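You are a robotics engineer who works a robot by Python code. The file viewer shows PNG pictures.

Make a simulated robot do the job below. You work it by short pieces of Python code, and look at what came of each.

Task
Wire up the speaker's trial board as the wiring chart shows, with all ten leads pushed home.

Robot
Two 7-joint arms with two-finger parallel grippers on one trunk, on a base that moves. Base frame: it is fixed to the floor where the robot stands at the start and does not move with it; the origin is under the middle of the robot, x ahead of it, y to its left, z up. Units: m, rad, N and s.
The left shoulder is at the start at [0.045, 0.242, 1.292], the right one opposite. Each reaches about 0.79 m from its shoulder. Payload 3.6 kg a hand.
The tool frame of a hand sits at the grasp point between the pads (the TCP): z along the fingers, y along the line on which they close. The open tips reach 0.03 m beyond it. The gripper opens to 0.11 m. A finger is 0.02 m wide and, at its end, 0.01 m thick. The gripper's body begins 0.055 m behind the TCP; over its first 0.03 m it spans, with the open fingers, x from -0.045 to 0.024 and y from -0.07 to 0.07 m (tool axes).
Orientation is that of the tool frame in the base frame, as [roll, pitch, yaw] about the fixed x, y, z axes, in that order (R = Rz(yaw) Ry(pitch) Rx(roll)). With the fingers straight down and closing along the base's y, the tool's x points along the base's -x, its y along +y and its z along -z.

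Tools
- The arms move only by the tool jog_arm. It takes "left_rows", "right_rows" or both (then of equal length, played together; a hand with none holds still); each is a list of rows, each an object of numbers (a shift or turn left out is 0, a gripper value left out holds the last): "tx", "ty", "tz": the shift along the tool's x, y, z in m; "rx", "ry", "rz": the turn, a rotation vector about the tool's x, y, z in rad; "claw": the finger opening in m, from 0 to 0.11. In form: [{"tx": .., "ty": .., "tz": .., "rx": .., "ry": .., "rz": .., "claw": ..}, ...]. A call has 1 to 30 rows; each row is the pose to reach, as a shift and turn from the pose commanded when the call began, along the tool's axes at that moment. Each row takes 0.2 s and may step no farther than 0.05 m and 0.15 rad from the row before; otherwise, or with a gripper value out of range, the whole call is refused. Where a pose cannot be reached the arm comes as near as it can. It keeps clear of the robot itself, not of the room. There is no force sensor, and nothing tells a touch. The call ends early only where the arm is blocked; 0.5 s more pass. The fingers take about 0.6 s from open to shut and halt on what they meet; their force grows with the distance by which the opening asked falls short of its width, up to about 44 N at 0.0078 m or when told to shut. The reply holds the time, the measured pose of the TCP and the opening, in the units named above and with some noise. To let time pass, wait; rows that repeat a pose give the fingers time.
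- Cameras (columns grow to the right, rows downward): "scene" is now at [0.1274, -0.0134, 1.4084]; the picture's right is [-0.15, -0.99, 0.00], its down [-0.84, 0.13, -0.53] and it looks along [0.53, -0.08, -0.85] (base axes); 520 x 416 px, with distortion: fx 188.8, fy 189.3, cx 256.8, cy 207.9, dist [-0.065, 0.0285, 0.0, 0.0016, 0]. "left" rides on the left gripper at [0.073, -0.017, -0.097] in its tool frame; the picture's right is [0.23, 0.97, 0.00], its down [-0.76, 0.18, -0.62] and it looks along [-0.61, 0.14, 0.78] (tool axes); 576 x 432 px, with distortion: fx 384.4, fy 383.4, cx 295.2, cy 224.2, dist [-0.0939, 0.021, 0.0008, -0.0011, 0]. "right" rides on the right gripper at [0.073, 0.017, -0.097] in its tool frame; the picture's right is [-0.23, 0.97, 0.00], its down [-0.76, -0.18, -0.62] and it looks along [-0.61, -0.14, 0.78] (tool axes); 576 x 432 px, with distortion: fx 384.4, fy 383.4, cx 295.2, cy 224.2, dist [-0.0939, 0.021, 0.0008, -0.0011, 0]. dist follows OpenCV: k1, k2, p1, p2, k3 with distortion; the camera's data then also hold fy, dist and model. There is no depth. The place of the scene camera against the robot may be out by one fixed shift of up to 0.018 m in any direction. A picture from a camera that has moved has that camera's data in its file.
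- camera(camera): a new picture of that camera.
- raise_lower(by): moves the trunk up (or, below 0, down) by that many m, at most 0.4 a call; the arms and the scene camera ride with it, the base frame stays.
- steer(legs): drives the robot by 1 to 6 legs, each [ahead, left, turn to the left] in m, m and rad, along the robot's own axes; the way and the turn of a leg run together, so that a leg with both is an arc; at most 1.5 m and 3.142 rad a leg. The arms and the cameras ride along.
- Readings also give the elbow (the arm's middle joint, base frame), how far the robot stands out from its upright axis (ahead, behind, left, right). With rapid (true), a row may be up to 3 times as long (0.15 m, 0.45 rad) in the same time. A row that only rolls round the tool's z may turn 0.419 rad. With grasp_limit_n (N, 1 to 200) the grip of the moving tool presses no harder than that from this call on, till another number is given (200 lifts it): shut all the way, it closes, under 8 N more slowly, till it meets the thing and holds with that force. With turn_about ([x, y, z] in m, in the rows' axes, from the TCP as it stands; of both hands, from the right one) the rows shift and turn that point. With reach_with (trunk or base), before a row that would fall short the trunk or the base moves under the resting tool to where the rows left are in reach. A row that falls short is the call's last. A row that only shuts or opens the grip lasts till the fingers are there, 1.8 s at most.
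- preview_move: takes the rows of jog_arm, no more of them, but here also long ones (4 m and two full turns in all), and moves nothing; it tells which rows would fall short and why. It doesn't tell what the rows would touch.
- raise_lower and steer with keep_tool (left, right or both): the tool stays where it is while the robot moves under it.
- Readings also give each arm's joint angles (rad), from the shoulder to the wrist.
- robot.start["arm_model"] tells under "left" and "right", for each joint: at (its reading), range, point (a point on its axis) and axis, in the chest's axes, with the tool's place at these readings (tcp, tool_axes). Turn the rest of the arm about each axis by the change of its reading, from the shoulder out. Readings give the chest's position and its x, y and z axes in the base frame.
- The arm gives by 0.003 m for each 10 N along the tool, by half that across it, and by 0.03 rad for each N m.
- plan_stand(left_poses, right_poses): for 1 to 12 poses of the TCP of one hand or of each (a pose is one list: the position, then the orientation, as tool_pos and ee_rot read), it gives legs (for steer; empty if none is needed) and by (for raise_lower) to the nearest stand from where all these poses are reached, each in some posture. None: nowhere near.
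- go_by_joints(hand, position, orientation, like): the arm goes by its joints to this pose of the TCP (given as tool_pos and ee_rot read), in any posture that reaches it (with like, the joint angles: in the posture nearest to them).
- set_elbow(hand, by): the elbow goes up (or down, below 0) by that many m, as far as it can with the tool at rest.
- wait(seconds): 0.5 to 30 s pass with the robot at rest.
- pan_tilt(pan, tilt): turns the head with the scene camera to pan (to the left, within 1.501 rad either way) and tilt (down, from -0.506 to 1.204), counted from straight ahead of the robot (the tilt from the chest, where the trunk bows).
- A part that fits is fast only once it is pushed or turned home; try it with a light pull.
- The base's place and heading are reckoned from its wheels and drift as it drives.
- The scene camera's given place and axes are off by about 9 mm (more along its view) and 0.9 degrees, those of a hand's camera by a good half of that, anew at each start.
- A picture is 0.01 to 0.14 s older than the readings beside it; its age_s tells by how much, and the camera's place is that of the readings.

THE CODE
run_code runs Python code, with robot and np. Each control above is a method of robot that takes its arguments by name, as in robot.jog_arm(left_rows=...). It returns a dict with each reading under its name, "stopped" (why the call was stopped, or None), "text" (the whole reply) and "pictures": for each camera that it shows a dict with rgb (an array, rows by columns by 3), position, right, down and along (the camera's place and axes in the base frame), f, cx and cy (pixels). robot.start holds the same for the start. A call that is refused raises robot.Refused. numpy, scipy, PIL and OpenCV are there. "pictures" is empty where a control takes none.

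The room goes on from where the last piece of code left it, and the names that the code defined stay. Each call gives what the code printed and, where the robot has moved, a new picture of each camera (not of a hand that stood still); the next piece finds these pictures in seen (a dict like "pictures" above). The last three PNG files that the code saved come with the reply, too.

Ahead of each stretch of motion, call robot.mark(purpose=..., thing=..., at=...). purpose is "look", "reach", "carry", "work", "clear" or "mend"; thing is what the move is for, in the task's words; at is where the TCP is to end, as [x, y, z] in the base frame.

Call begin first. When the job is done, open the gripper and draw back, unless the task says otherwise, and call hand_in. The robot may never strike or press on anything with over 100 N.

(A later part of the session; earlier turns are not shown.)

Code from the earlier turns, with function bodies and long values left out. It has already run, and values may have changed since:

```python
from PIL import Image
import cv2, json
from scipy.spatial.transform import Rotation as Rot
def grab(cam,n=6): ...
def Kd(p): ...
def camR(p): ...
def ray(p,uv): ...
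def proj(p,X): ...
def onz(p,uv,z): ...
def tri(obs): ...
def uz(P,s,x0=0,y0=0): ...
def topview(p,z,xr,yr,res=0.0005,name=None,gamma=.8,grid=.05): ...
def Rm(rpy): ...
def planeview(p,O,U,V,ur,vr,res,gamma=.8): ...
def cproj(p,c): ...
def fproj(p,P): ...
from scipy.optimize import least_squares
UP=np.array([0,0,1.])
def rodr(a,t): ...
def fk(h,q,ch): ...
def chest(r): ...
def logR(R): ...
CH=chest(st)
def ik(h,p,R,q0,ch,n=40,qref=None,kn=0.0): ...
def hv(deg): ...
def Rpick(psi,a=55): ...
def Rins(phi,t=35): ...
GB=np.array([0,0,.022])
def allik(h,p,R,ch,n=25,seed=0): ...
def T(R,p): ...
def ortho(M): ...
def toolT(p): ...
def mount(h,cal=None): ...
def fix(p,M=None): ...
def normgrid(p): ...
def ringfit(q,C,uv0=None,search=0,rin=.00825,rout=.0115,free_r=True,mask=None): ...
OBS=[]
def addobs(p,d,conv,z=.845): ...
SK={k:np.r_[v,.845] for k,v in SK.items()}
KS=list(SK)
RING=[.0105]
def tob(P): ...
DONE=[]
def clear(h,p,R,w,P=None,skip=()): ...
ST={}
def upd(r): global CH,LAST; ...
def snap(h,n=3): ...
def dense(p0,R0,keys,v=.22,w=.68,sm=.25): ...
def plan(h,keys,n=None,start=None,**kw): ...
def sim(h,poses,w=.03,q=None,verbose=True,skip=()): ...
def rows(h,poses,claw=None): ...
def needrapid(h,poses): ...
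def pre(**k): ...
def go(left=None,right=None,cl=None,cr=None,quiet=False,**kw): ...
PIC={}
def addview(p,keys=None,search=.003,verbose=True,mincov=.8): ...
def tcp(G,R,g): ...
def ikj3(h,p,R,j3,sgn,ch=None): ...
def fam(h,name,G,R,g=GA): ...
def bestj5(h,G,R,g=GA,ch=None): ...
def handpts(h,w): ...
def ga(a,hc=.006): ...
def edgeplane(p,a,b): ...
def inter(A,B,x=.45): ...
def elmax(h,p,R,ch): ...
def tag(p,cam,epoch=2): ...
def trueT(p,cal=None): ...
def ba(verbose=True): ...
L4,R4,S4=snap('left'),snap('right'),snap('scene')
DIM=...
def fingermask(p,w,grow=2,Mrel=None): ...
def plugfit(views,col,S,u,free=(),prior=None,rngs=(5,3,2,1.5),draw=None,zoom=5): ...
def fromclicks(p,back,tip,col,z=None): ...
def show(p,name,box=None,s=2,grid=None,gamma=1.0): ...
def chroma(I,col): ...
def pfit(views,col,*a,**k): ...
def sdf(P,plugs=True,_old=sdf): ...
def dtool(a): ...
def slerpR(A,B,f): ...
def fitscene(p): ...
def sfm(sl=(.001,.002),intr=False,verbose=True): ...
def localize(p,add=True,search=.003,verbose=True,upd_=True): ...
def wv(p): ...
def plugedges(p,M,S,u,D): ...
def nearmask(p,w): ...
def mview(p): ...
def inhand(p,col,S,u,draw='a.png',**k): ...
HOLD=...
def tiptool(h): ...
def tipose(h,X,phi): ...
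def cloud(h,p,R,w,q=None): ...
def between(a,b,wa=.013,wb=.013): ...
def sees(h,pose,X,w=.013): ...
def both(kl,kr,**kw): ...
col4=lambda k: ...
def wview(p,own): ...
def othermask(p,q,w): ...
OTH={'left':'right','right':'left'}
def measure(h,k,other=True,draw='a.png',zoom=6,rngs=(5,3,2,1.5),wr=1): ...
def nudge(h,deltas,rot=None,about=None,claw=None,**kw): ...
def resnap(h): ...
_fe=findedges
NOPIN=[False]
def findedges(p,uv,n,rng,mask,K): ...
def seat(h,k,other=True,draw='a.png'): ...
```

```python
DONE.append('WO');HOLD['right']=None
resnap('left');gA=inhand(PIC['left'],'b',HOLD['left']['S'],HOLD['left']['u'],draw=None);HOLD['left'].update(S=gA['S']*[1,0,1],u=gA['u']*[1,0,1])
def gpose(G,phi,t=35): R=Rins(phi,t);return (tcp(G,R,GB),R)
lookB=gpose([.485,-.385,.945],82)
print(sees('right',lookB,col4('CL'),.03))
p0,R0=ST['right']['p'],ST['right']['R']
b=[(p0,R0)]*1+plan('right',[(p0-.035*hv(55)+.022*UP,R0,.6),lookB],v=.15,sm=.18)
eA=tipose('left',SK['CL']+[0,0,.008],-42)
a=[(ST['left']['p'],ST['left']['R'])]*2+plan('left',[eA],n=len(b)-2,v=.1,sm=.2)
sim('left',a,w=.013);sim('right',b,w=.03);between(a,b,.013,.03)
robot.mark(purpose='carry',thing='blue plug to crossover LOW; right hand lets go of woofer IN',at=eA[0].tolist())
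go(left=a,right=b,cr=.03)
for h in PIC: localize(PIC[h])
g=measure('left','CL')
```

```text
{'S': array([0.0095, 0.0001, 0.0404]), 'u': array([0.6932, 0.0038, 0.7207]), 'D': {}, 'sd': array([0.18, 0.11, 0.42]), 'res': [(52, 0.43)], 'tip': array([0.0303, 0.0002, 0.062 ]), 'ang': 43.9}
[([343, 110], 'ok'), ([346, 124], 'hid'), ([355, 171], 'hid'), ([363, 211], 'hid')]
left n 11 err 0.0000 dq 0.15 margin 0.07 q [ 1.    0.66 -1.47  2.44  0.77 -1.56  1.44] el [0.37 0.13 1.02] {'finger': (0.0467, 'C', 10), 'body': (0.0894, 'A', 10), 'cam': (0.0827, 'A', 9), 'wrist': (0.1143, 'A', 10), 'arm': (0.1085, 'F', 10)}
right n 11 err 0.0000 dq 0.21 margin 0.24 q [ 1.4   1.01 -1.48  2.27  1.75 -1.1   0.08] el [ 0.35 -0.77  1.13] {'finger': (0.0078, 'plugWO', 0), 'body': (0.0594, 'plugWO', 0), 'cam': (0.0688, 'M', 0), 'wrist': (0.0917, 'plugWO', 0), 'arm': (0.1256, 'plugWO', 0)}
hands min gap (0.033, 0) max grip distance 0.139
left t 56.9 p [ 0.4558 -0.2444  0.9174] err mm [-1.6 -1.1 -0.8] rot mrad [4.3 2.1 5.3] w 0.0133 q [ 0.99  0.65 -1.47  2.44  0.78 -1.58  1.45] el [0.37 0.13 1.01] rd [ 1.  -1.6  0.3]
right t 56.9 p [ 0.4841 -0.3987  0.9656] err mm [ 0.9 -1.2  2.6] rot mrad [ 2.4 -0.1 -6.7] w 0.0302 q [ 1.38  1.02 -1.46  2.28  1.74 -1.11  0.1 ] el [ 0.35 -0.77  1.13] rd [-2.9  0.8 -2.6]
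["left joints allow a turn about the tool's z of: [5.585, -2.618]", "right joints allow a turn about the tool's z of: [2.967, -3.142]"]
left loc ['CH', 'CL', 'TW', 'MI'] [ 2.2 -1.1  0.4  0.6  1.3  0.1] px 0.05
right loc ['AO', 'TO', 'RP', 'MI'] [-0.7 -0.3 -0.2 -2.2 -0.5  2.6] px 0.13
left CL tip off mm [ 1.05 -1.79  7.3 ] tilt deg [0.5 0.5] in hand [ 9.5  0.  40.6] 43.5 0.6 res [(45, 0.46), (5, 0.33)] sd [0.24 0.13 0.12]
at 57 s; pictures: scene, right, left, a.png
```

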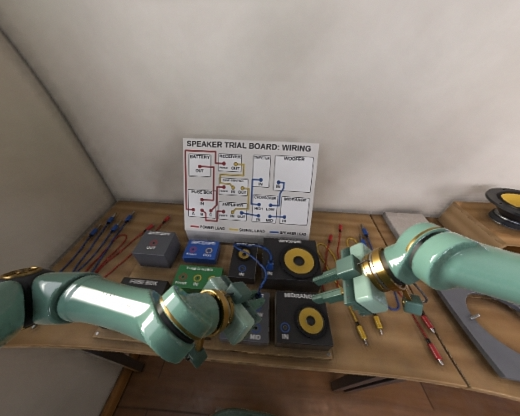

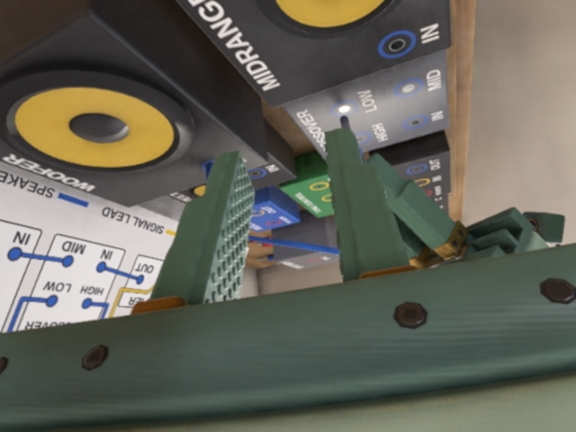

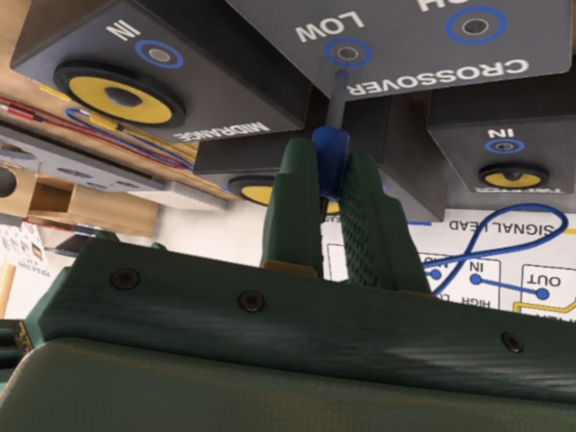

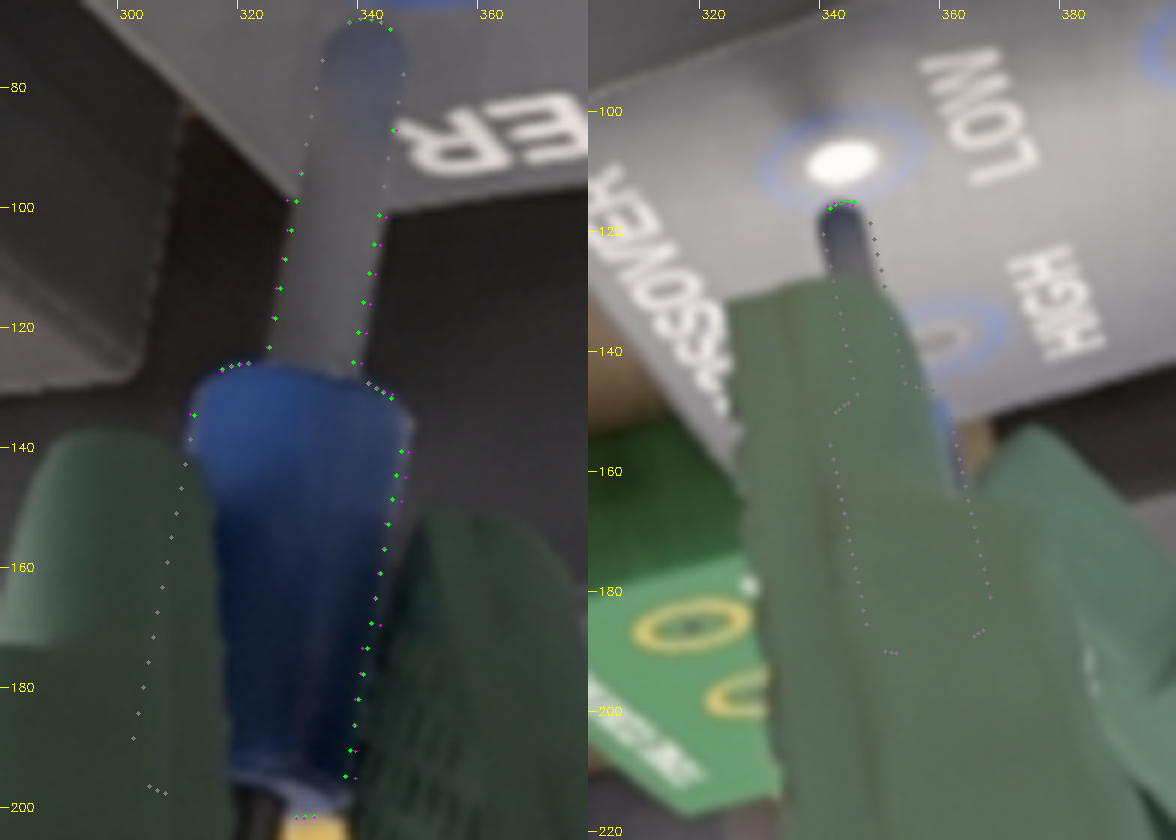

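```python
HOLD['left'].update(S=g['St'],u=g['ut'])
def enter(h,k,g,depth=.005,name=''):
    robot.mark(purpose='work',thing=name or 'plug into '+k,at=(ST[h]['p']-g['off']-[0,0,DIM[HOLD[h]['col']]['Lp']]).tolist())
    c=-g['off']*[1,1,0];z=g['off'][2];rot=np.cross(g['u'],-UP)
    if np.linalg.norm(rot)<.015: rot=None
    zs=[z*.3,z-.0025] if z>.005 else [max(z-.002,0)]
    zs+=[z-.001,z+depth*.4,z+depth]
    nudge(h,[c*(.8 if i==0 and z>.005 else 1)-UP*s for i,s in enumerate(zs)],rot=rot,about=g['tip'])
    H=HOLD[h];Tt=PIC[h]['Tt'];print('tip by hand',((Tt[:3,:3]@tiptool(h)+Tt[:3,3]-SK[k])*1e3).round(2))
def around(h,k,name='b.png',hw=45,s=6):
    ims=[]
    for hh in(h,OTH[h]):
        p=PIC[hh];uv=cproj(p,(SK[k]+[0,0,.012]-p['M'][:3,3])@p['M'][:3,:3])
        x0=int(np.clip(uv[0]-hw,0,576-2*hw));y0=int(np.clip(uv[1]-hw*1.3,0,432-hw*2.6));ims.append(show(p,None,(x0,y0,x0+2*hw,y0+int(2.6*hw)),s,20,.7))
    Image.fromarray(np.hstack(ims)).save(name)
g['off']=g['off']+[.0002,0,0]
enter('left','CL',g,name='blue plug into crossover LOW');resnap('right');around('left','CL')
```

```text
["left joints allow a turn about the tool's z of: [5.585, -2.618]"]
left t 58.4 moved [ -2.47   3.57 -14.46] asked [ -1.25   1.79 -12.3 ] rot [ 1.9  0.9 -0.5] w 0.0133
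tip by hand [-1.49  1.9  -7.2 ]
at 58 s; pictures: scene, left, b.png
```

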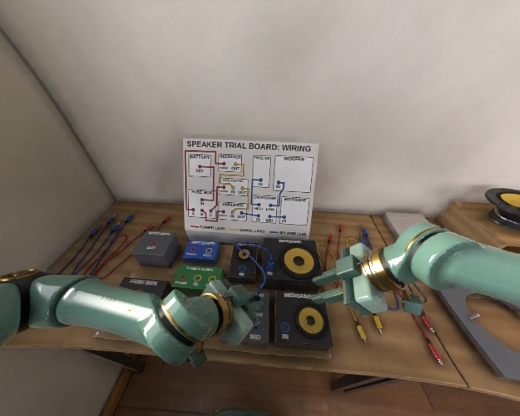

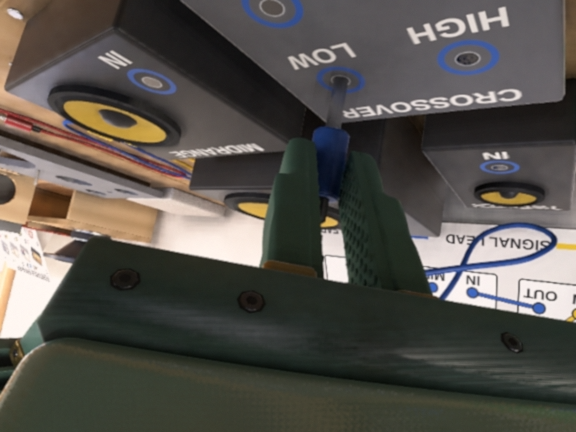

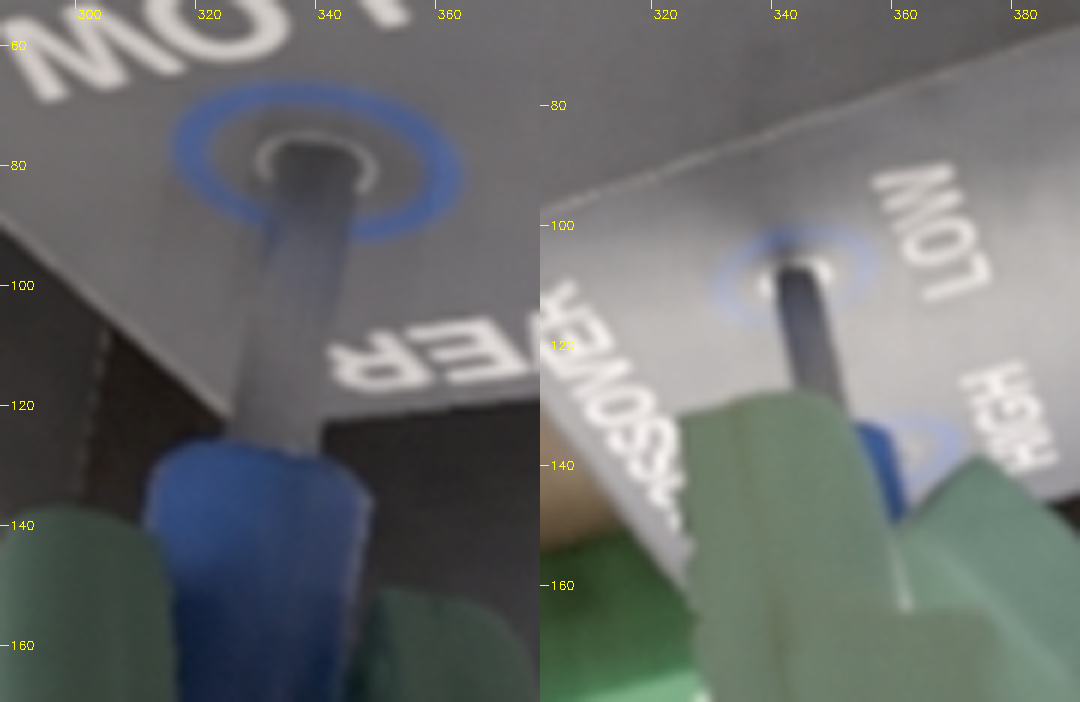

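```python
p=PIC['left'];print([o['k'] for o in OBS if o['p'] is p])
q=fix(p)
for k in('CL','CH','CM','TW','MI'):
    f=ringfit(q,SK[k],search=.004,rin=RING[0]*.717,rout=RING[0]);print(k,f and {a:np.round(b,4) for a,b in f.items() if a not in('col',)},SK[k])
```

```text
[]
CL {'uv': array([340.2788,  80.0141]), 's': np.float64(0.9794), 'amp': np.float64(45.2166), 'cov': np.float64(0.5833), 'rms': np.float64(0.3755), 'C': array([ 0.4683, -0.2538,  0.8445])} [ 0.4731 -0.2575  0.8445]
CH {'uv': array([467.0624,  58.1796]), 's': np.float64(0.9823), 'amp': np.float64(62.4466), 'cov': np.float64(0.9167), 'rms': np.float64(0.2137), 'C': array([ 0.4656, -0.2033,  0.8445])} [ 0.4703 -0.2055  0.8445]
CM {'uv': array([271.7756,   7.0011]), 's': np.float64(0.9805), 'amp': np.float64(57.2825), 'cov': np.float64(0.75), 'rms': np.float64(0.0762), 'C': array([ 0.4217, -0.2564,  0.8445])} [ 0.4251 -0.26    0.8445]
TW {'uv': array([498.8301, 166.8732]), 's': np.float64(0.9769), 'amp': np.float64(111.0235), 'cov': np.float64(0.8333), 'rms': np.float64(0.2268), 'C': array([ 0.5652, -0.1999,  0.8485])} [ 0.5723 -0.202   0.8485]
MI {'uv': array([151.6877,  81.6398]), 's': np.float64(0.9712), 'amp': np.float64(85.4183), 'cov': np.float64(0.8333), 'rms': np.float64(0.1799), 'C': array([ 0.4266, -0.3195,  0.8585])} [ 0.4307 -0.3259  0.8585]
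at 58 s; pictures: none, as the robot has not moved
```

```python
def selfmask(p):
    h=p['cam'];m=fingermask(p,p.get('w',.11),3).astype(np.uint8)
    if HOLD.get(h):
        e=plugedges(p,mount(h),HOLD[h]['S'],HOLD[h]['u'],dict(DIM[HOLD[h]['col']],Lp0=.02));m2=np.zeros_like(m)
        cv2.fillConvexPoly(m2,cv2.convexHull(e[0][(e[2]==0)|(e[2]==2)].astype(np.int32)),1)
        sh=cproj(p,(HOLD[h]['S']-mount(h)[:3,3])@mount(h)[:3,:3]);pe=e[0][(e[2]==1)|(e[2]==3)];cv2.fillConvexPoly(m2,cv2.convexHull(np.vstack([pe,sh+[7,0],sh-[7,0]]).astype(np.int32)),1)
        m|=cv2.dilate(m2,np.ones((7,7),np.uint8))
    return m>0
def rings(p,M,search,mincov,maxrms,mask):
    q=fix(p,M);H,W=p['rgb'].shape[:2];out=[]
    for k in KS:
        if k in DONE: continue
        c=(SK[k]-q['position'])@M[:3,:3]
        if c[2]<.05 or np.hypot(c[0],c[1])/c[2]>1.05 or c[2]>.55 or (q['position'][2]-SK[k][2])/np.linalg.norm(c)<.22: continue
        uv=cproj(p,c)
        if not(3<uv[0]<W-3 and 3<uv[1]<H-3): continue
        if mask[max(int(uv[1])-8,0):int(uv[1])+8,max(int(uv[0])-22,0):int(uv[0])+22].mean()>.7: continue
        try:
            with np.errstate(all='ignore'): f=ringfit(q,SK[k],search=search,rin=RING[0]*.717,rout=RING[0],mask=~mask)
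        except Exception: continue
        if f and f['cov']>=mincov and f['amp']>35 and abs(f['s']-1)<.08 and f['rms']<maxrms:
            out.append(dict(p=p,k=k,uv=f['uv'],w=2.5 if f['cov']>.8 and f['rms']<.2 else 1.,ang=f['s']*RING[0]/np.linalg.norm(f['C']-q['position']),d=np.linalg.norm(uv-f['uv'])))
    return out
def localize(p,add=True,verbose=True,upd_=True):
    M0=trueT(p);t=toolT(p)[:3,3];mask=selfmask(p)
    def Mx(d): Rr=Rot.from_rotvec(d[3:]).as_matrix();return T(Rr@M0[:3,:3],t+Rr@(M0[:3,3]-t)+d[:3])
    def solve(os_,d):
        if not os_: return np.zeros(6),np.zeros(0)
        X=np.array([SK[o['k']] for o in os_]);uv=np.array([o['uv'] for o in os_]);w=np.array([o['w'] for o in os_])[:,None]
        def F(d): M=Mx(d);return np.r_[((cproj(p,(X-M[:3,3])@M[:3,:3])-uv)*w).ravel()/.25,d[:3]/.0012,d[3:]/.0015]
        d=least_squares(F,d,x_scale=1e-3,loss='soft_l1',f_scale=2).x;d=least_squares(F,d,x_scale=1e-3,loss='cauchy',f_scale=3).x;M=Mx(d)
        return d,np.linalg.norm(cproj(p,(X-M[:3,3])@M[:3,:3])-uv,axis=1)
    os_=[o for o in OBS if o['p'] is p];d=np.zeros(6)
    if not os_:
        o1=rings(p,M0,.006,.55,.4,mask);d,e=solve(o1,d)
        os_=[o for o in rings(p,Mx(d),0,.55,.33,mask) if o['d']<3];d,e=solve(os_,d);os_=[o for o,x in zip(os_,e) if x<.8]
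        if add and len(os_)>=3: OBS.extend(os_)
    d,e=solve(os_,d);p['nr']=len(os_)
    if verbose or len(os_)<2: print(p['cam'],'loc',[x['k'] for x in os_],(d*1e3).round(1),'px',e.round(2))
    p['M']=Mx(d);p['Tt']=p['M']@np.linalg.inv(mount(p['cam']))
    if upd_: ST[p['cam']]['p'],ST[p['cam']]['R']=p['Tt'][:3,3].copy(),p['Tt'][:3,:3].copy()
    return p['M']
def nudge(h,deltas,rot=None,about=None,claw=None,**kw):
    p0,R0=ST[h]['p'],ST[h]['R'];ps=[];n=len(deltas)
    for i,d in enumerate(deltas):
        Rr=Rot.from_rotvec(np.array(rot)*min(1,(i+1)/min(n,2))).as_matrix() if rot is not None else np.eye(3);c=p0 if about is None else about
        ps.append((c+Rr@(p0-c)+np.array(d),Rr@R0))
    r=go(**{h:ps,'cl' if h=='left' else 'cr':claw},quiet=True,**kw);localize(PIC[h],add=False,verbose=False)
    print(h,'t',r['t'],'moved',((ST[h]['p']-p0)*1e3).round(2),'asked',((ps[-1][0]-p0)*1e3).round(2),'rot',(logR(ST[h]['R']@R0.T)*1e3).round(1),'w',ST[h]['w'],'rings',PIC[h]['nr'])
def byhand(h,k):
    Tt=PIC[h]['Tt'];return Tt[:3,:3]@HOLD[h]['S']+Tt[:3,3]-SK[k]
localize(p);d=byhand('left','CL');print(d*1e3)
def push(h,k,over=.007):
    z=byhand(h,k)[2];zs=list(np.arange(.006,z-.001,.007))+[z,z+over*.55,z+over]
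    nudge(h,[-UP*s for s in zs]);print('shoulder by hand',(byhand(h,k)*1e3).round(2))
if abs(d[2]-.025)<.002:
    push('left','CL');resnap('right');g=seat('left','CL');around('left','CL')
```

```text
left loc ['CM', 'CH', 'CL', 'TW', 'MI'] [ 1.2 -1.5  2.4 -0.6  1.8 -0.8] px [0.1  0.04 0.11 0.05 0.01]
[-0.5824  0.0689 25.1994]
["left joints allow a turn about the tool's z of: [5.411, -2.793]"]
left t 59.8 moved [ -0.17  -0.06 -25.55] asked [  0.    0.  -32.2] rot [ -8.3 -13.7   0.3] w 0.0133 rings 5
shoulder by hand [-0.26 -0.28 -0.02]
left CL gap mm [-0.19  0.   -2.41] by hand [-0.26 -0.28 -0.02] [(26, 0.49), (18, 0.15)]
at 60 s; pictures: scene, left, a.png, b.png
```

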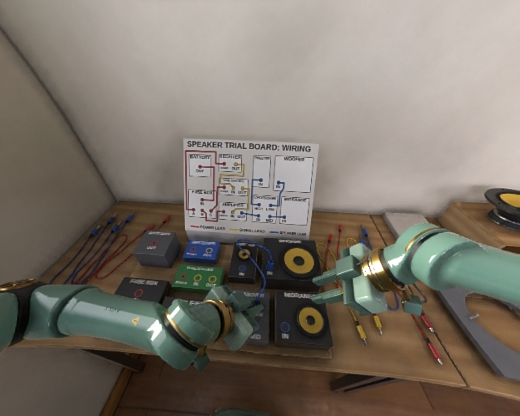

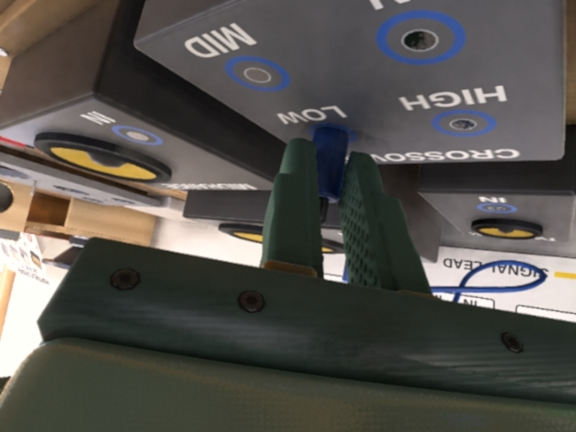

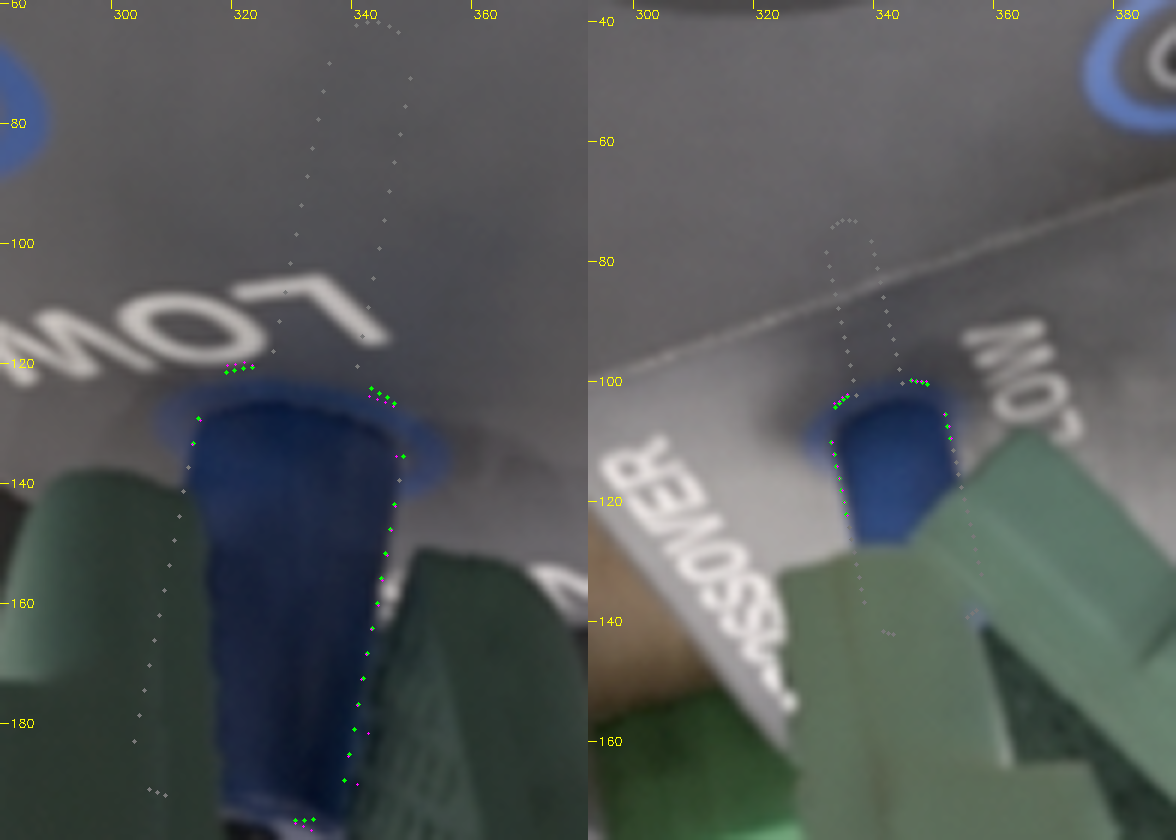

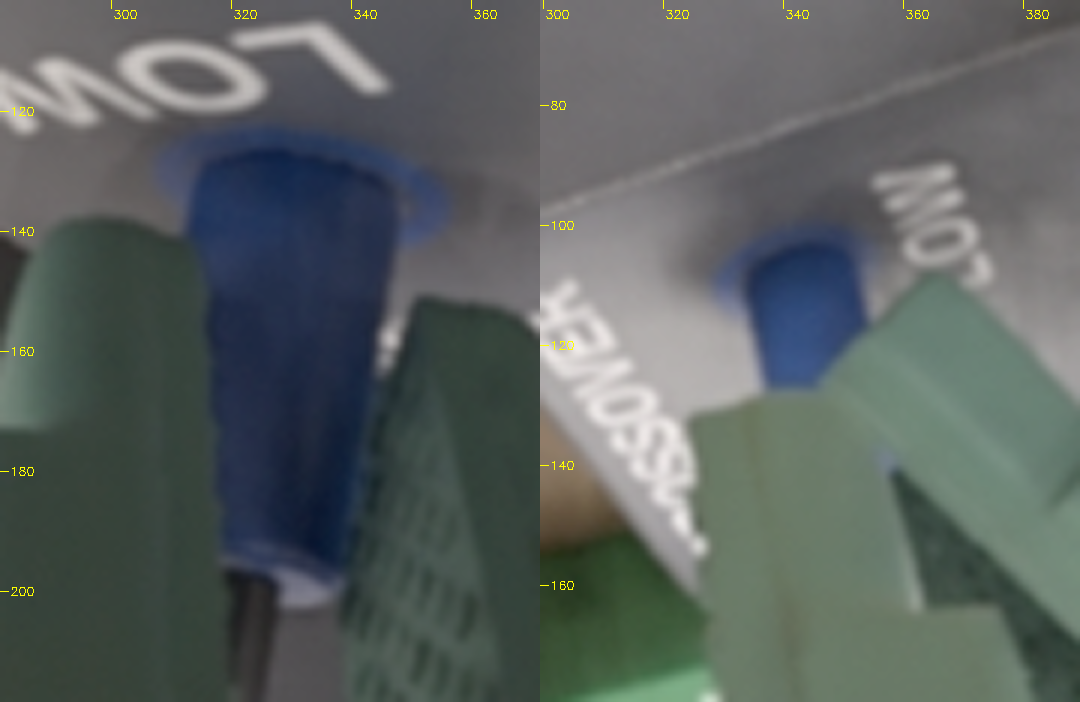

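```python
def seatview(h,k,name='b.png',both_=True,hw=42,s=6):
    ims=[];col=HOLD[h]['col'] if HOLD.get(h) else COL[k]
    for hh in((h,OTH[h]) if both_ else (h,)):
        p=PIC[hh];uv=cproj(p,(SK[k]+[0,0,.014]-p['M'][:3,3])@p['M'][:3,:3])
        if not(0<uv[0]<576 and 0<uv[1]<330): continue
        x0=int(np.clip(uv[0]-hw,0,576-2*hw));y0=int(np.clip(uv[1]-hw*1.3,0,432-hw*2.6));im=show(p,None,(x0,y0,x0+2*hw,y0+int(2.6*hw)),s,20,.65)
        e,n,K=plugedges(p,p['M'],SK[k],-UP,dict(DIM[col],Lp0=.01))
        for x in e[(K==0)|(K==2)]: cv2.circle(im,tuple(((x-[x0,y0]+.5)*s).astype(int).tolist()),1,(0,255,0),-1)
        ims.append(im)
    Image.fromarray(np.hstack(ims)).save(name)
COL={k:'b' for k in('AO','CI','CM','CH','CL','TW','WO','MI')};COL.update({k:'y' for k in('RO','TI','TO','AI')});COL.update({k:'r' for k in KS if k not in COL})
def pull(h,k,back):
    nudge(h,[UP*back*.55,UP*back]);print('shoulder by hand',(byhand(h,k)*1e3).round(2))
pull('left','CL',.0066+.0014);resnap('right');seatview('left','CL')
```

```text
["left joints allow a turn about the tool's z of: [5.585, -2.793]"]
left t 60.4 moved [ 0.67 -0.37  0.28] asked [0. 0. 8.] rot [ 7.  11.8 -0.1] w 0.0133 rings 5
shoulder by hand [-0.01 -0.4  -0.03]
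at 60 s; pictures: scene, b.png
```

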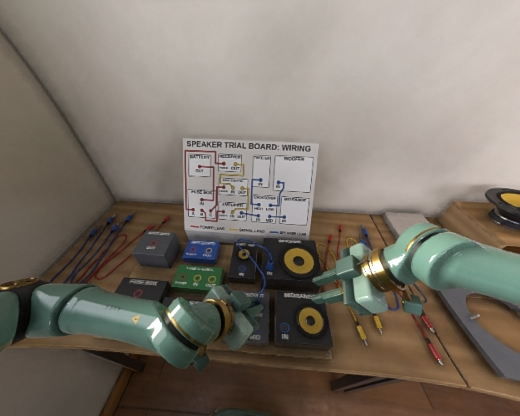

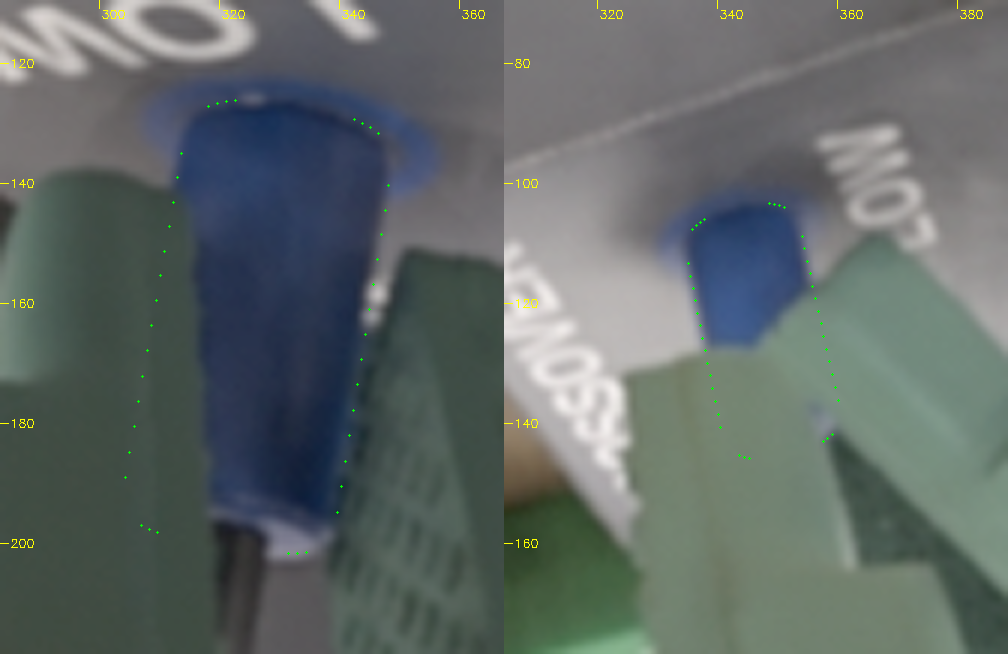

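```python
DONE.append('CL');HOLD['left']=None
def qfor(h,pose,near=None,j3=-1.6):
    for j in(j3,-1.9,-1.3,-2.2,-1.0):
        s=ikj3(h,pose[0],pose[1],j,-1)
        if s is not None:
            q=s[0];q[4]=(q[4]+1.)%(2*np.pi)-1.;q[6]=(q[6]+np.pi)%(2*np.pi)-np.pi
            if abs(q[4])<2.84: return q
    return q
def route(h,start,end,via=(),n=8,q0=None,q1=None,f=1.,s0=0.,s1=1.):
    "keys from start to end: grip point along the polyline, orientation as the joints would turn it"
    q0=qfor(h,start) if q0 is None else q0;q1=qfor(h,end) if q1 is None else q1
    pts=np.array([start[0]+start[1]@GB]+[np.array(v,float) for v in via]+[end[0]+end[1]@GB]);L=np.r_[0,np.cumsum(np.linalg.norm(np.diff(pts,axis=0),axis=1))];L/=L[-1]
    E0=logR(start[1]@fk(h,q0,CH)[1].T);E1=logR(end[1]@fk(h,q1,CH)[1].T);keys=[]
    for s in sorted(set(np.round(np.r_[np.linspace(0,1,n+1)[1:],L[1:]],3))):
        t=np.clip((s-s0)/(s1-s0),0,1);R=Rot.from_rotvec(E0*(1-t)+E1*t).as_matrix()@fk(h,q0+(q1-q0)*t,CH)[1];G=np.array([np.interp(s,L,pts[:,i]) for i in range(3)]);keys.append((G-R@GB,R,f))
    return keys
def backoff(h,back=.035,up=.022):
    p0,R0=ST[h]['p'],ST[h]['R'];d=R0[:,2]*[1,1,0];d/=np.linalg.norm(d);return (p0-back*d+up*UP,R0,.6)
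def hold(h,n=1): return [(ST[h]['p'],ST[h]['R'])]*n
def ok(**k):
    t=robot.preview_move(**{h+'_rows':rows(h,ps) for h,ps in k.items()})['text']
    if not t.startswith('every'): print('preview:',t)
    return t.startswith('every')
fitscene(S4);topview(fix(S4),.808,(.3,.85),(.1,.45),.0005,name='a.png')
G=np.array([.727,.369,.808]);Rp=Rpick(32,55);pp=tcp(G,Rp,ga(55));Rq=Rpick(32,50);preA=(tcp(G-.02*hv(32)+[0,0,.055],Rq,ga(55)),Rq)
k0=backoff('left');print(qfor('left',preA),qfor('left',(pp,Rp)))
keys=[k0]+route('left',k0[:2],preA,via=[[.45,-.17,.96],[.56,.12,.99]],s0=.08,s1=.92)
a=hold('left')+plan('left',keys,w=.9,v=.24);q=sim('left',a,w=.03);print(needrapid('left',a))
b=plan('left',[(pp,Rp)],start=a[-1]);sim('left',b,q=q,skip=('table',));print(ok(left=a))
```

```text
scene 17 [ 8.9 -3.4  0.7  2.9  8.1 -7.2] 0.05123403316113695
[ 1.3032  1.1339 -1.6     1.0941  0.8554 -0.5819 -1.8159] [ 1.1729  0.9488 -1.6     0.7742  0.5079 -0.3453 -1.5843]
left n 23 err 0.0629 dq 0.29 margin 0.02 q [ 1.76  1.03 -2.42  1.09  0.76 -0.39 -1.38] el [0.35 0.22 1.18] {'finger': (0.0076, 'plugCL', 1), 'body': (0.0193, 'wall', 22), 'cam': (0.029, 'wall', 22), 'wrist': (0.0634, 'wall', 22), 'arm': (0.0312, 'sill', 13)}
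True
left n 7 err 0.0001 dq 0.12 margin 0.15 q [ 1.39  0.91 -2.11  0.77  0.35 -0.29 -1.1 ] el [0.36 0.19 1.11] {'finger': (0.0176, 'wall', 6), 'body': (0.012, 'wall', 6), 'cam': (0.0252, 'wall', 6), 'wrist': (0.0579, 'wall', 6), 'arm': (0.0693, 'wall', 6)}
preview: left hand would fall short: row 5, 6, 7, 8, 9, 10, 11, 12, 13, 14 (row 5: joint 4 at its end (1 is at the shoulder); short by 0.005 m and 0.0 rad; another posture of the arm reaches the last pose; with reach_with the robot looks for a place from which the rows are in reach)
False
at 60 s; pictures: scene, a.png
```

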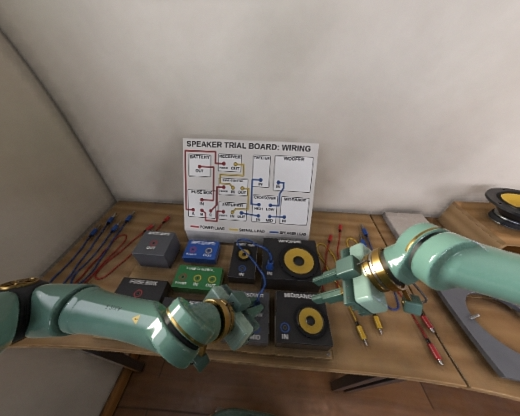

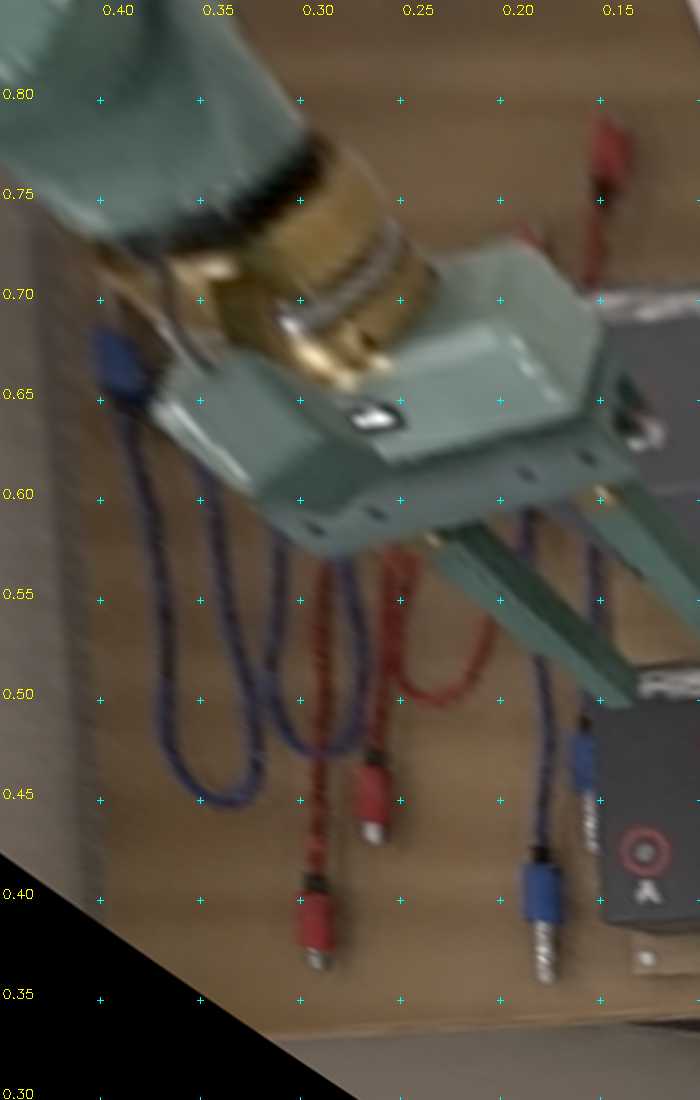

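```python
def ori(head,tilt,chi):
    x=hv(chi);R=np.array([x,np.cross(-UP,x),-UP]).T;return rodr(np.cross(-UP,hv(head)),np.radians(tilt))@R
def via(G,head,tilt,chi,f=1.): R=ori(head,tilt,chi);return (np.array(G,float)-R@GB,R,f)
print(np.abs(ori(30,35,210)-Rins(30,35)).max(),np.abs(ori(30,55,30)-Rpick(30,55)).max())
p0,R0=ST['left']['p'],ST['left']['R'];G0=p0+R0@GB
k0=via(G0-.03*hv(-42)+.02*UP,-42,37,138,.6)
keys=[k0,via([.455,-.17,.95],-40,15,130),via([.53,-.02,1.0],0,15,100),via([.63,.22,.97],30,38,55),preA+(.7,)]
a=hold('left')+plan('left',keys,w=.72,v=.24);q=sim('left',a,w=.03);print(needrapid('left',a))
b=plan('left',[(pp,Rp)],start=a[-1]);sim('left',b,q=q,skip=('table',))
if ok(left=a):
    robot.mark(purpose='reach',thing='blue speaker lead (crossover HIGH to tweeter IN)',at=pp.tolist())
    go(left=a,cl=.03)
    localize(PIC['left']);S9=snap('scene');show(S9,'s.png',(150,190,370,350),6,10,.7)
```

```text
2.220446049250313e-16 1.1102230246251565e-16
left n 27 err 0.0001 dq 0.27 margin 0.03 q [ 1.1   1.12 -1.27  1.09  0.85 -0.65 -1.94] el [0.31 0.23 1.11] {'finger': (0.0077, 'plugCL', 0), 'body': (0.0193, 'wall', 26), 'cam': (0.029, 'wall', 26), 'wrist': (0.0634, 'wall', 26), 'arm': (0.0427, 'sill', 18)}
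False
left n 7 err 0.0000 dq 0.09 margin 0.74 q [ 1.02  0.94 -1.24  0.77  0.56 -0.39 -1.85] el [0.33 0.2  1.07] {'finger': (0.0176, 'wall', 6), 'body': (0.012, 'wall', 6), 'cam': (0.0252, 'wall', 6), 'wrist': (0.0579, 'wall', 6), 'arm': (0.0693, 'wall', 6)}
left t 66.2 p [0.7007 0.3517 0.8841] err mm [3.3 1.2 0.3] rot mrad [-0.5 -4.4 -5.4] w 0.0302 q [ 1.12  1.12 -1.28  1.09  0.86 -0.65 -1.94] el [0.3  0.23 1.11] rd [-1.4 -2.   1.1]
["left joints allow a turn about the tool's z of: [1.745, -6.283]"]
left loc [] [0. 0. 0. 0. 0. 0.] px []
at 66 s; pictures: scene, left, s.png
```

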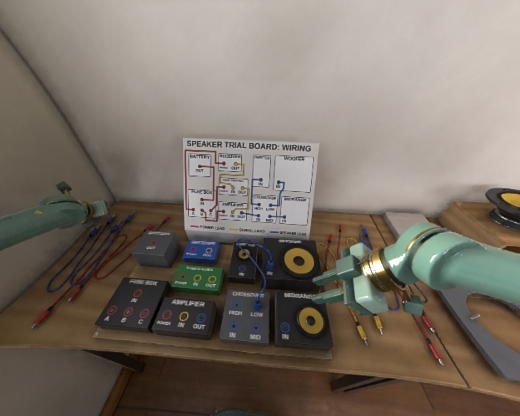

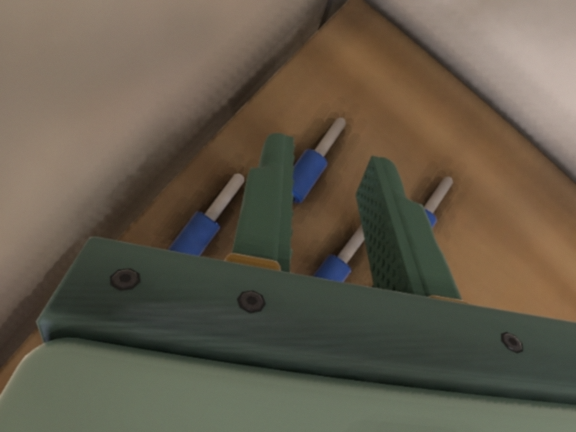

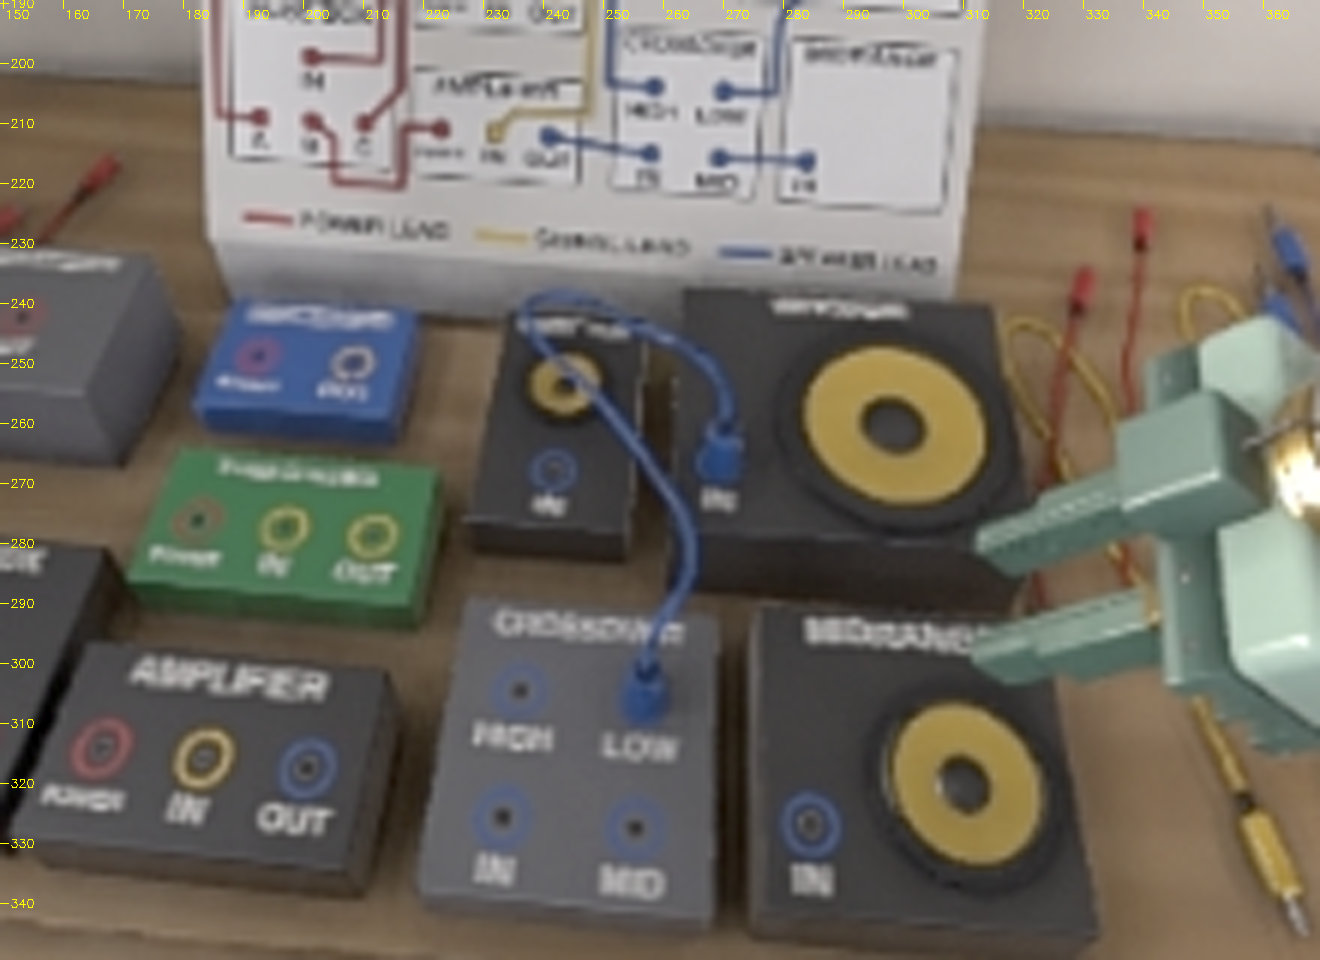

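```python
TZ=.800
def fitlying(h,col,back,tip,draw='a.png',extra=()):
    p=PIC[h];q=fix(p,p['M']);z=TZ+DIM[col]['rb'];a=onz(q,back,z);b=onz(q,tip,z);u=(b-a)/np.linalg.norm(b-a);S=b-u*DIM[col]['Lp']
    g=pfit([wv(p)]+list(extra),col,S,u,prior=lambda S,u:[u[2]/.01,(S[2]-z)/.002],draw=draw)
    g['head']=np.degrees(np.arctan2(g['u'][1],g['u'][0]));print('S',g['S'],'head %.1f'%g['head'],'uz %.3f'%g['u'][2],g['res'],g['sd']);return g
g=fitlying('left','b',(295,197),(343,118))
```

```text
S [0.7446 0.3726 0.8109] head 8.3 uz -0.003 [(52, 0.19)] [0.66 0.09 1.3 ]
at 66 s; pictures: a.png
```

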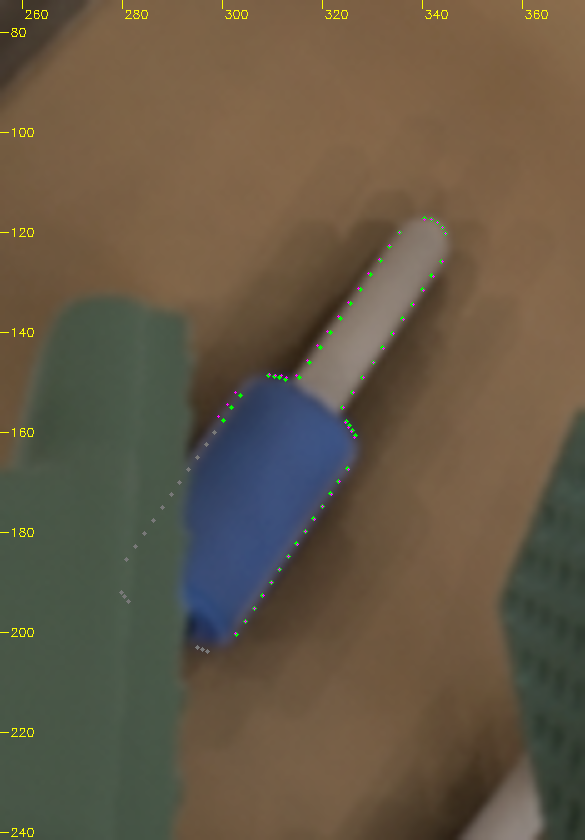

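```python
def pick(h,col,G,head,a,w0=.03,hc=None):
    hc=hc or DIM[col]['rb']-.0008;Rp=Rpick(head,a);pp=tcp(G,Rp,ga(a,hc))
    b=plan(h,[(pp+[0,0,.015],Rp),(pp,Rp,.4)],v=.12,sm=.15);sim(h,b,w=w0,skip=('table',))
    if not ok(**{h:b}): return
    go(**{h:b+[b[-1]]*2,'cl' if h=='left' else 'cr':[w0]*(len(b)+1)+[0]})
    S=ga(a,hc)+.0195*dtool(a);g=inhand(PIC[h],col,S,dtool(a));print('planned',S)
    HOLD[h]=dict(col=col,S=g['S']*[1,0,1],u=g['u']*[1,0,1]/np.linalg.norm(g['u']*[1,0,1]));return g
pick('left','b',[.7267,.3698,.8075],30,55);
```

```text
left n 7 err 0.0001 dq 0.09 margin 0.73 q [ 1.03  0.95 -1.27  0.77  0.6  -0.35 -1.93] el [0.33 0.2  1.07] {'finger': (0.0166, 'wall', 5), 'body': (0.0085, 'wall', 4), 'cam': (0.022, 'wall', 5), 'wrist': (0.0529, 'wall', 4), 'arm': (0.0632, 'wall', 4)}
left t 68.3 p [0.7099 0.361  0.8271] err mm [-2.5 -0.6  0.6] rot mrad [-1.1  0.2  2.5] w 0.013 q [ 1.02  0.96 -1.26  0.79  0.59 -0.36 -1.9 ] el [0.33 0.2  1.07] rd [ 0.3 -0.9  0. ]
["left joints allow a turn about the tool's z of: [2.618, -6.283]"]
{'S': array([0.0069, 0.    , 0.0406]), 'u': array([ 0.5679, -0.0013,  0.8231]), 'D': {}, 'sd': array([0.26, 0.13, 0.56]), 'res': [(52, 0.41)], 'tip': array([0.0239, 0.    , 0.0653]), 'ang': 34.6}
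planned [0.0051 0.     0.0404]
at 68 s; pictures: scene, left, a.png
```

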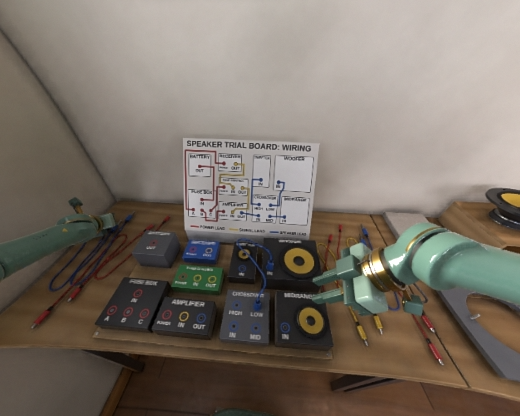

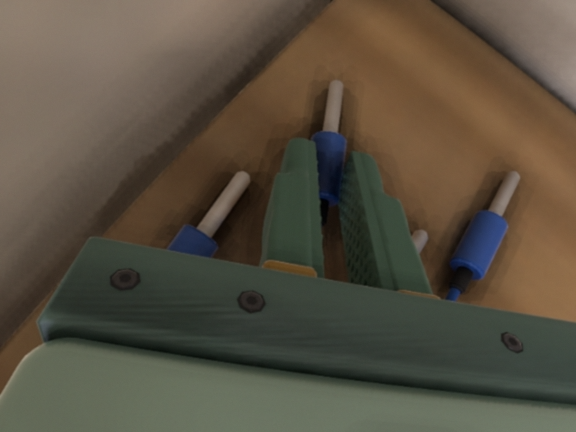

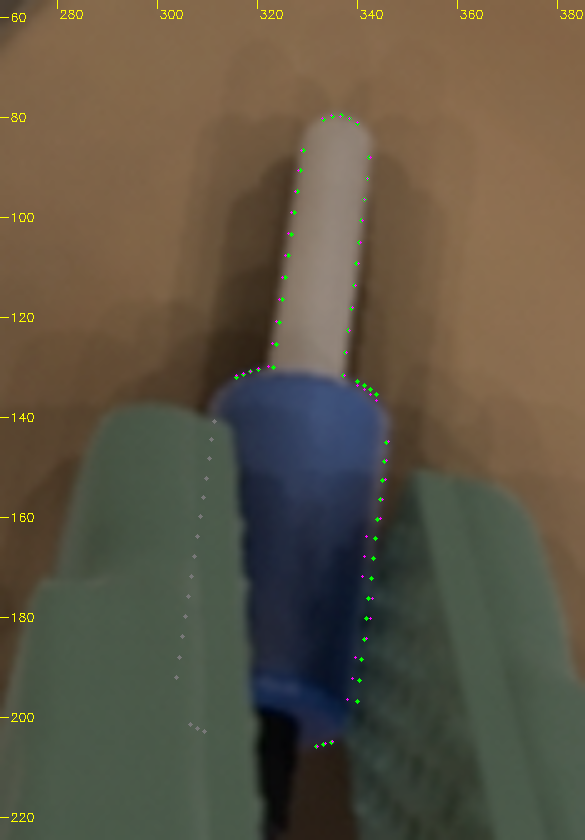

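```python
def lift(h,vias,bkeys,cB=.06,name='',run=True):
    p0,R0=ST[h]['p'],ST[h]['R'];o=OTH[h]
    a=plan(h,[(p0+[0,0,.025],R0,.6)]+vias,w=.72,v=.23);n=len(a)
    if n>30: a=plan(h,[(p0+[0,0,.025],R0,.6)]+vias,n=30,w=.72,v=.23);n=30
    b=plan(o,bkeys,v=.18);b=hold(o,n-len(b))+b if len(b)<n else plan(o,bkeys,n=n)
    sim(h,a,w=.013,skip=('table',));sim(o,b,w=cB);k={h:a,o:b};between(k['left'],k['right'])
    if ok(**k) and run:
        robot.mark(purpose='carry',thing=name,at=a[-1][0].tolist())
        go(**k,**{'cl' if o=='left' else 'cr':np.linspace(ST[o]['w'],cB,n)})
vias=[via([.67,.32,.93],30,42,42),via([.59,.25,1.08],10,22,110),via([.53,.21,1.22],-10,35,150),via([.51,.20,1.35],-15,42,160,.8),via([.46,-.10,1.385],-25,40,155,1.02)]
wB=gpose(np.array([.505,-.13,.99])-.085*hv(50),50)
lift('left',vias,[gpose([.48,-.33,1.0],70),wB],name='blue speaker lead (crossover HIGH to tweeter IN)',run=False)
```

```text
left n 30 err 0.0001 dq 0.20 margin 0.02 q [ 2.46  0.83 -1.07  1.91  2.8  -2.3   1.71] el [0.33 0.17 1.36] {'finger': (0.0246, 'wall', 0), 'body': (0.0092, 'wall', 0), 'cam': (0.014, 'sill', 8), 'wrist': (0.0536, 'wall', 0), 'arm': (0.0307, 'sill', 17)}
right n 30 err 0.0002 dq 0.28 margin 0.13 q [ 1.64  0.21 -1.61  2.26  1.39 -1.62  1.73] el [ 0.48 -0.56  1.16] {'finger': (0.0644, 'O', 0), 'body': (0.1312, 'O', 0), 'cam': (0.1522, 'M', 0), 'wrist': (0.1748, 'O', 0), 'arm': (0.2065, 'O', 0)}
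hands min gap (0.223, 29) max grip distance 0.804
at 68 s; pictures: scene
```

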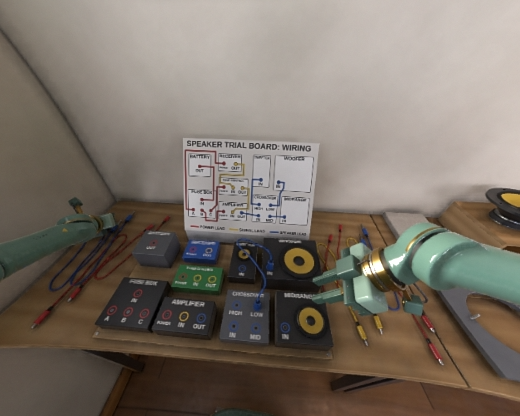

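```python
vias=[via([.67,.31,.93],30,42,42),via([.60,.21,1.08],10,22,110),via([.54,.19,1.22],-10,36,150),via([.52,.19,1.35],-15,43,160,.8),via([.465,-.10,1.385],-25,41,155,1.02)]
lift('left',vias,[gpose([.48,-.33,1.0],70),wB],name='blue speaker lead (crossover HIGH to tweeter IN)')
```

```text
left n 30 err 0.0001 dq 0.20 margin 0.06 q [ 2.43  0.82 -1.03  1.91  2.78 -2.31  1.72] el [0.33 0.17 1.35] {'finger': (0.0246, 'wall', 0), 'body': (0.0092, 'wall', 0), 'cam': (0.0226, 'wall', 0), 'wrist': (0.0536, 'wall', 0), 'arm': (0.0319, 'sill', 17)}
right n 30 err 0.0002 dq 0.28 margin 0.13 q [ 1.64  0.21 -1.61  2.26  1.39 -1.62  1.73] el [ 0.48 -0.56  1.16] {'finger': (0.0644, 'O', 0), 'body': (0.1312, 'O', 0), 'cam': (0.1522, 'M', 0), 'wrist': (0.1748, 'O', 0), 'arm': (0.2065, 'O', 0)}
hands min gap (0.225, 29) max grip distance 0.804
left t 74.9 p [ 0.4522 -0.0946  1.4   ] err mm [ 0.3 -0.7 -1.7] rot mrad [ 2.6 -5.7  4.3] w 0.013 q [ 2.46  0.83 -1.08  1.92  2.75 -2.26  1.68] el [0.33 0.17 1.36] rd [ 0.5 -1.3  1.1]
right t 74.9 p [ 0.4446 -0.2052  1.0076] err mm [ 2.4 -0.4 -0.4] rot mrad [-3.   7.   7.1] w 0.0596 q [ 1.62  0.21 -1.6   2.25  1.39 -1.62  1.71] el [ 0.48 -0.56  1.16] rd [-1.7  1.1  0.3]
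["left joints allow a turn about the tool's z of: [4.887, -1.745]", "right joints allow a turn about the tool's z of: [1.222, -6.109]"]
at 76 s; pictures: scene, right, left
```

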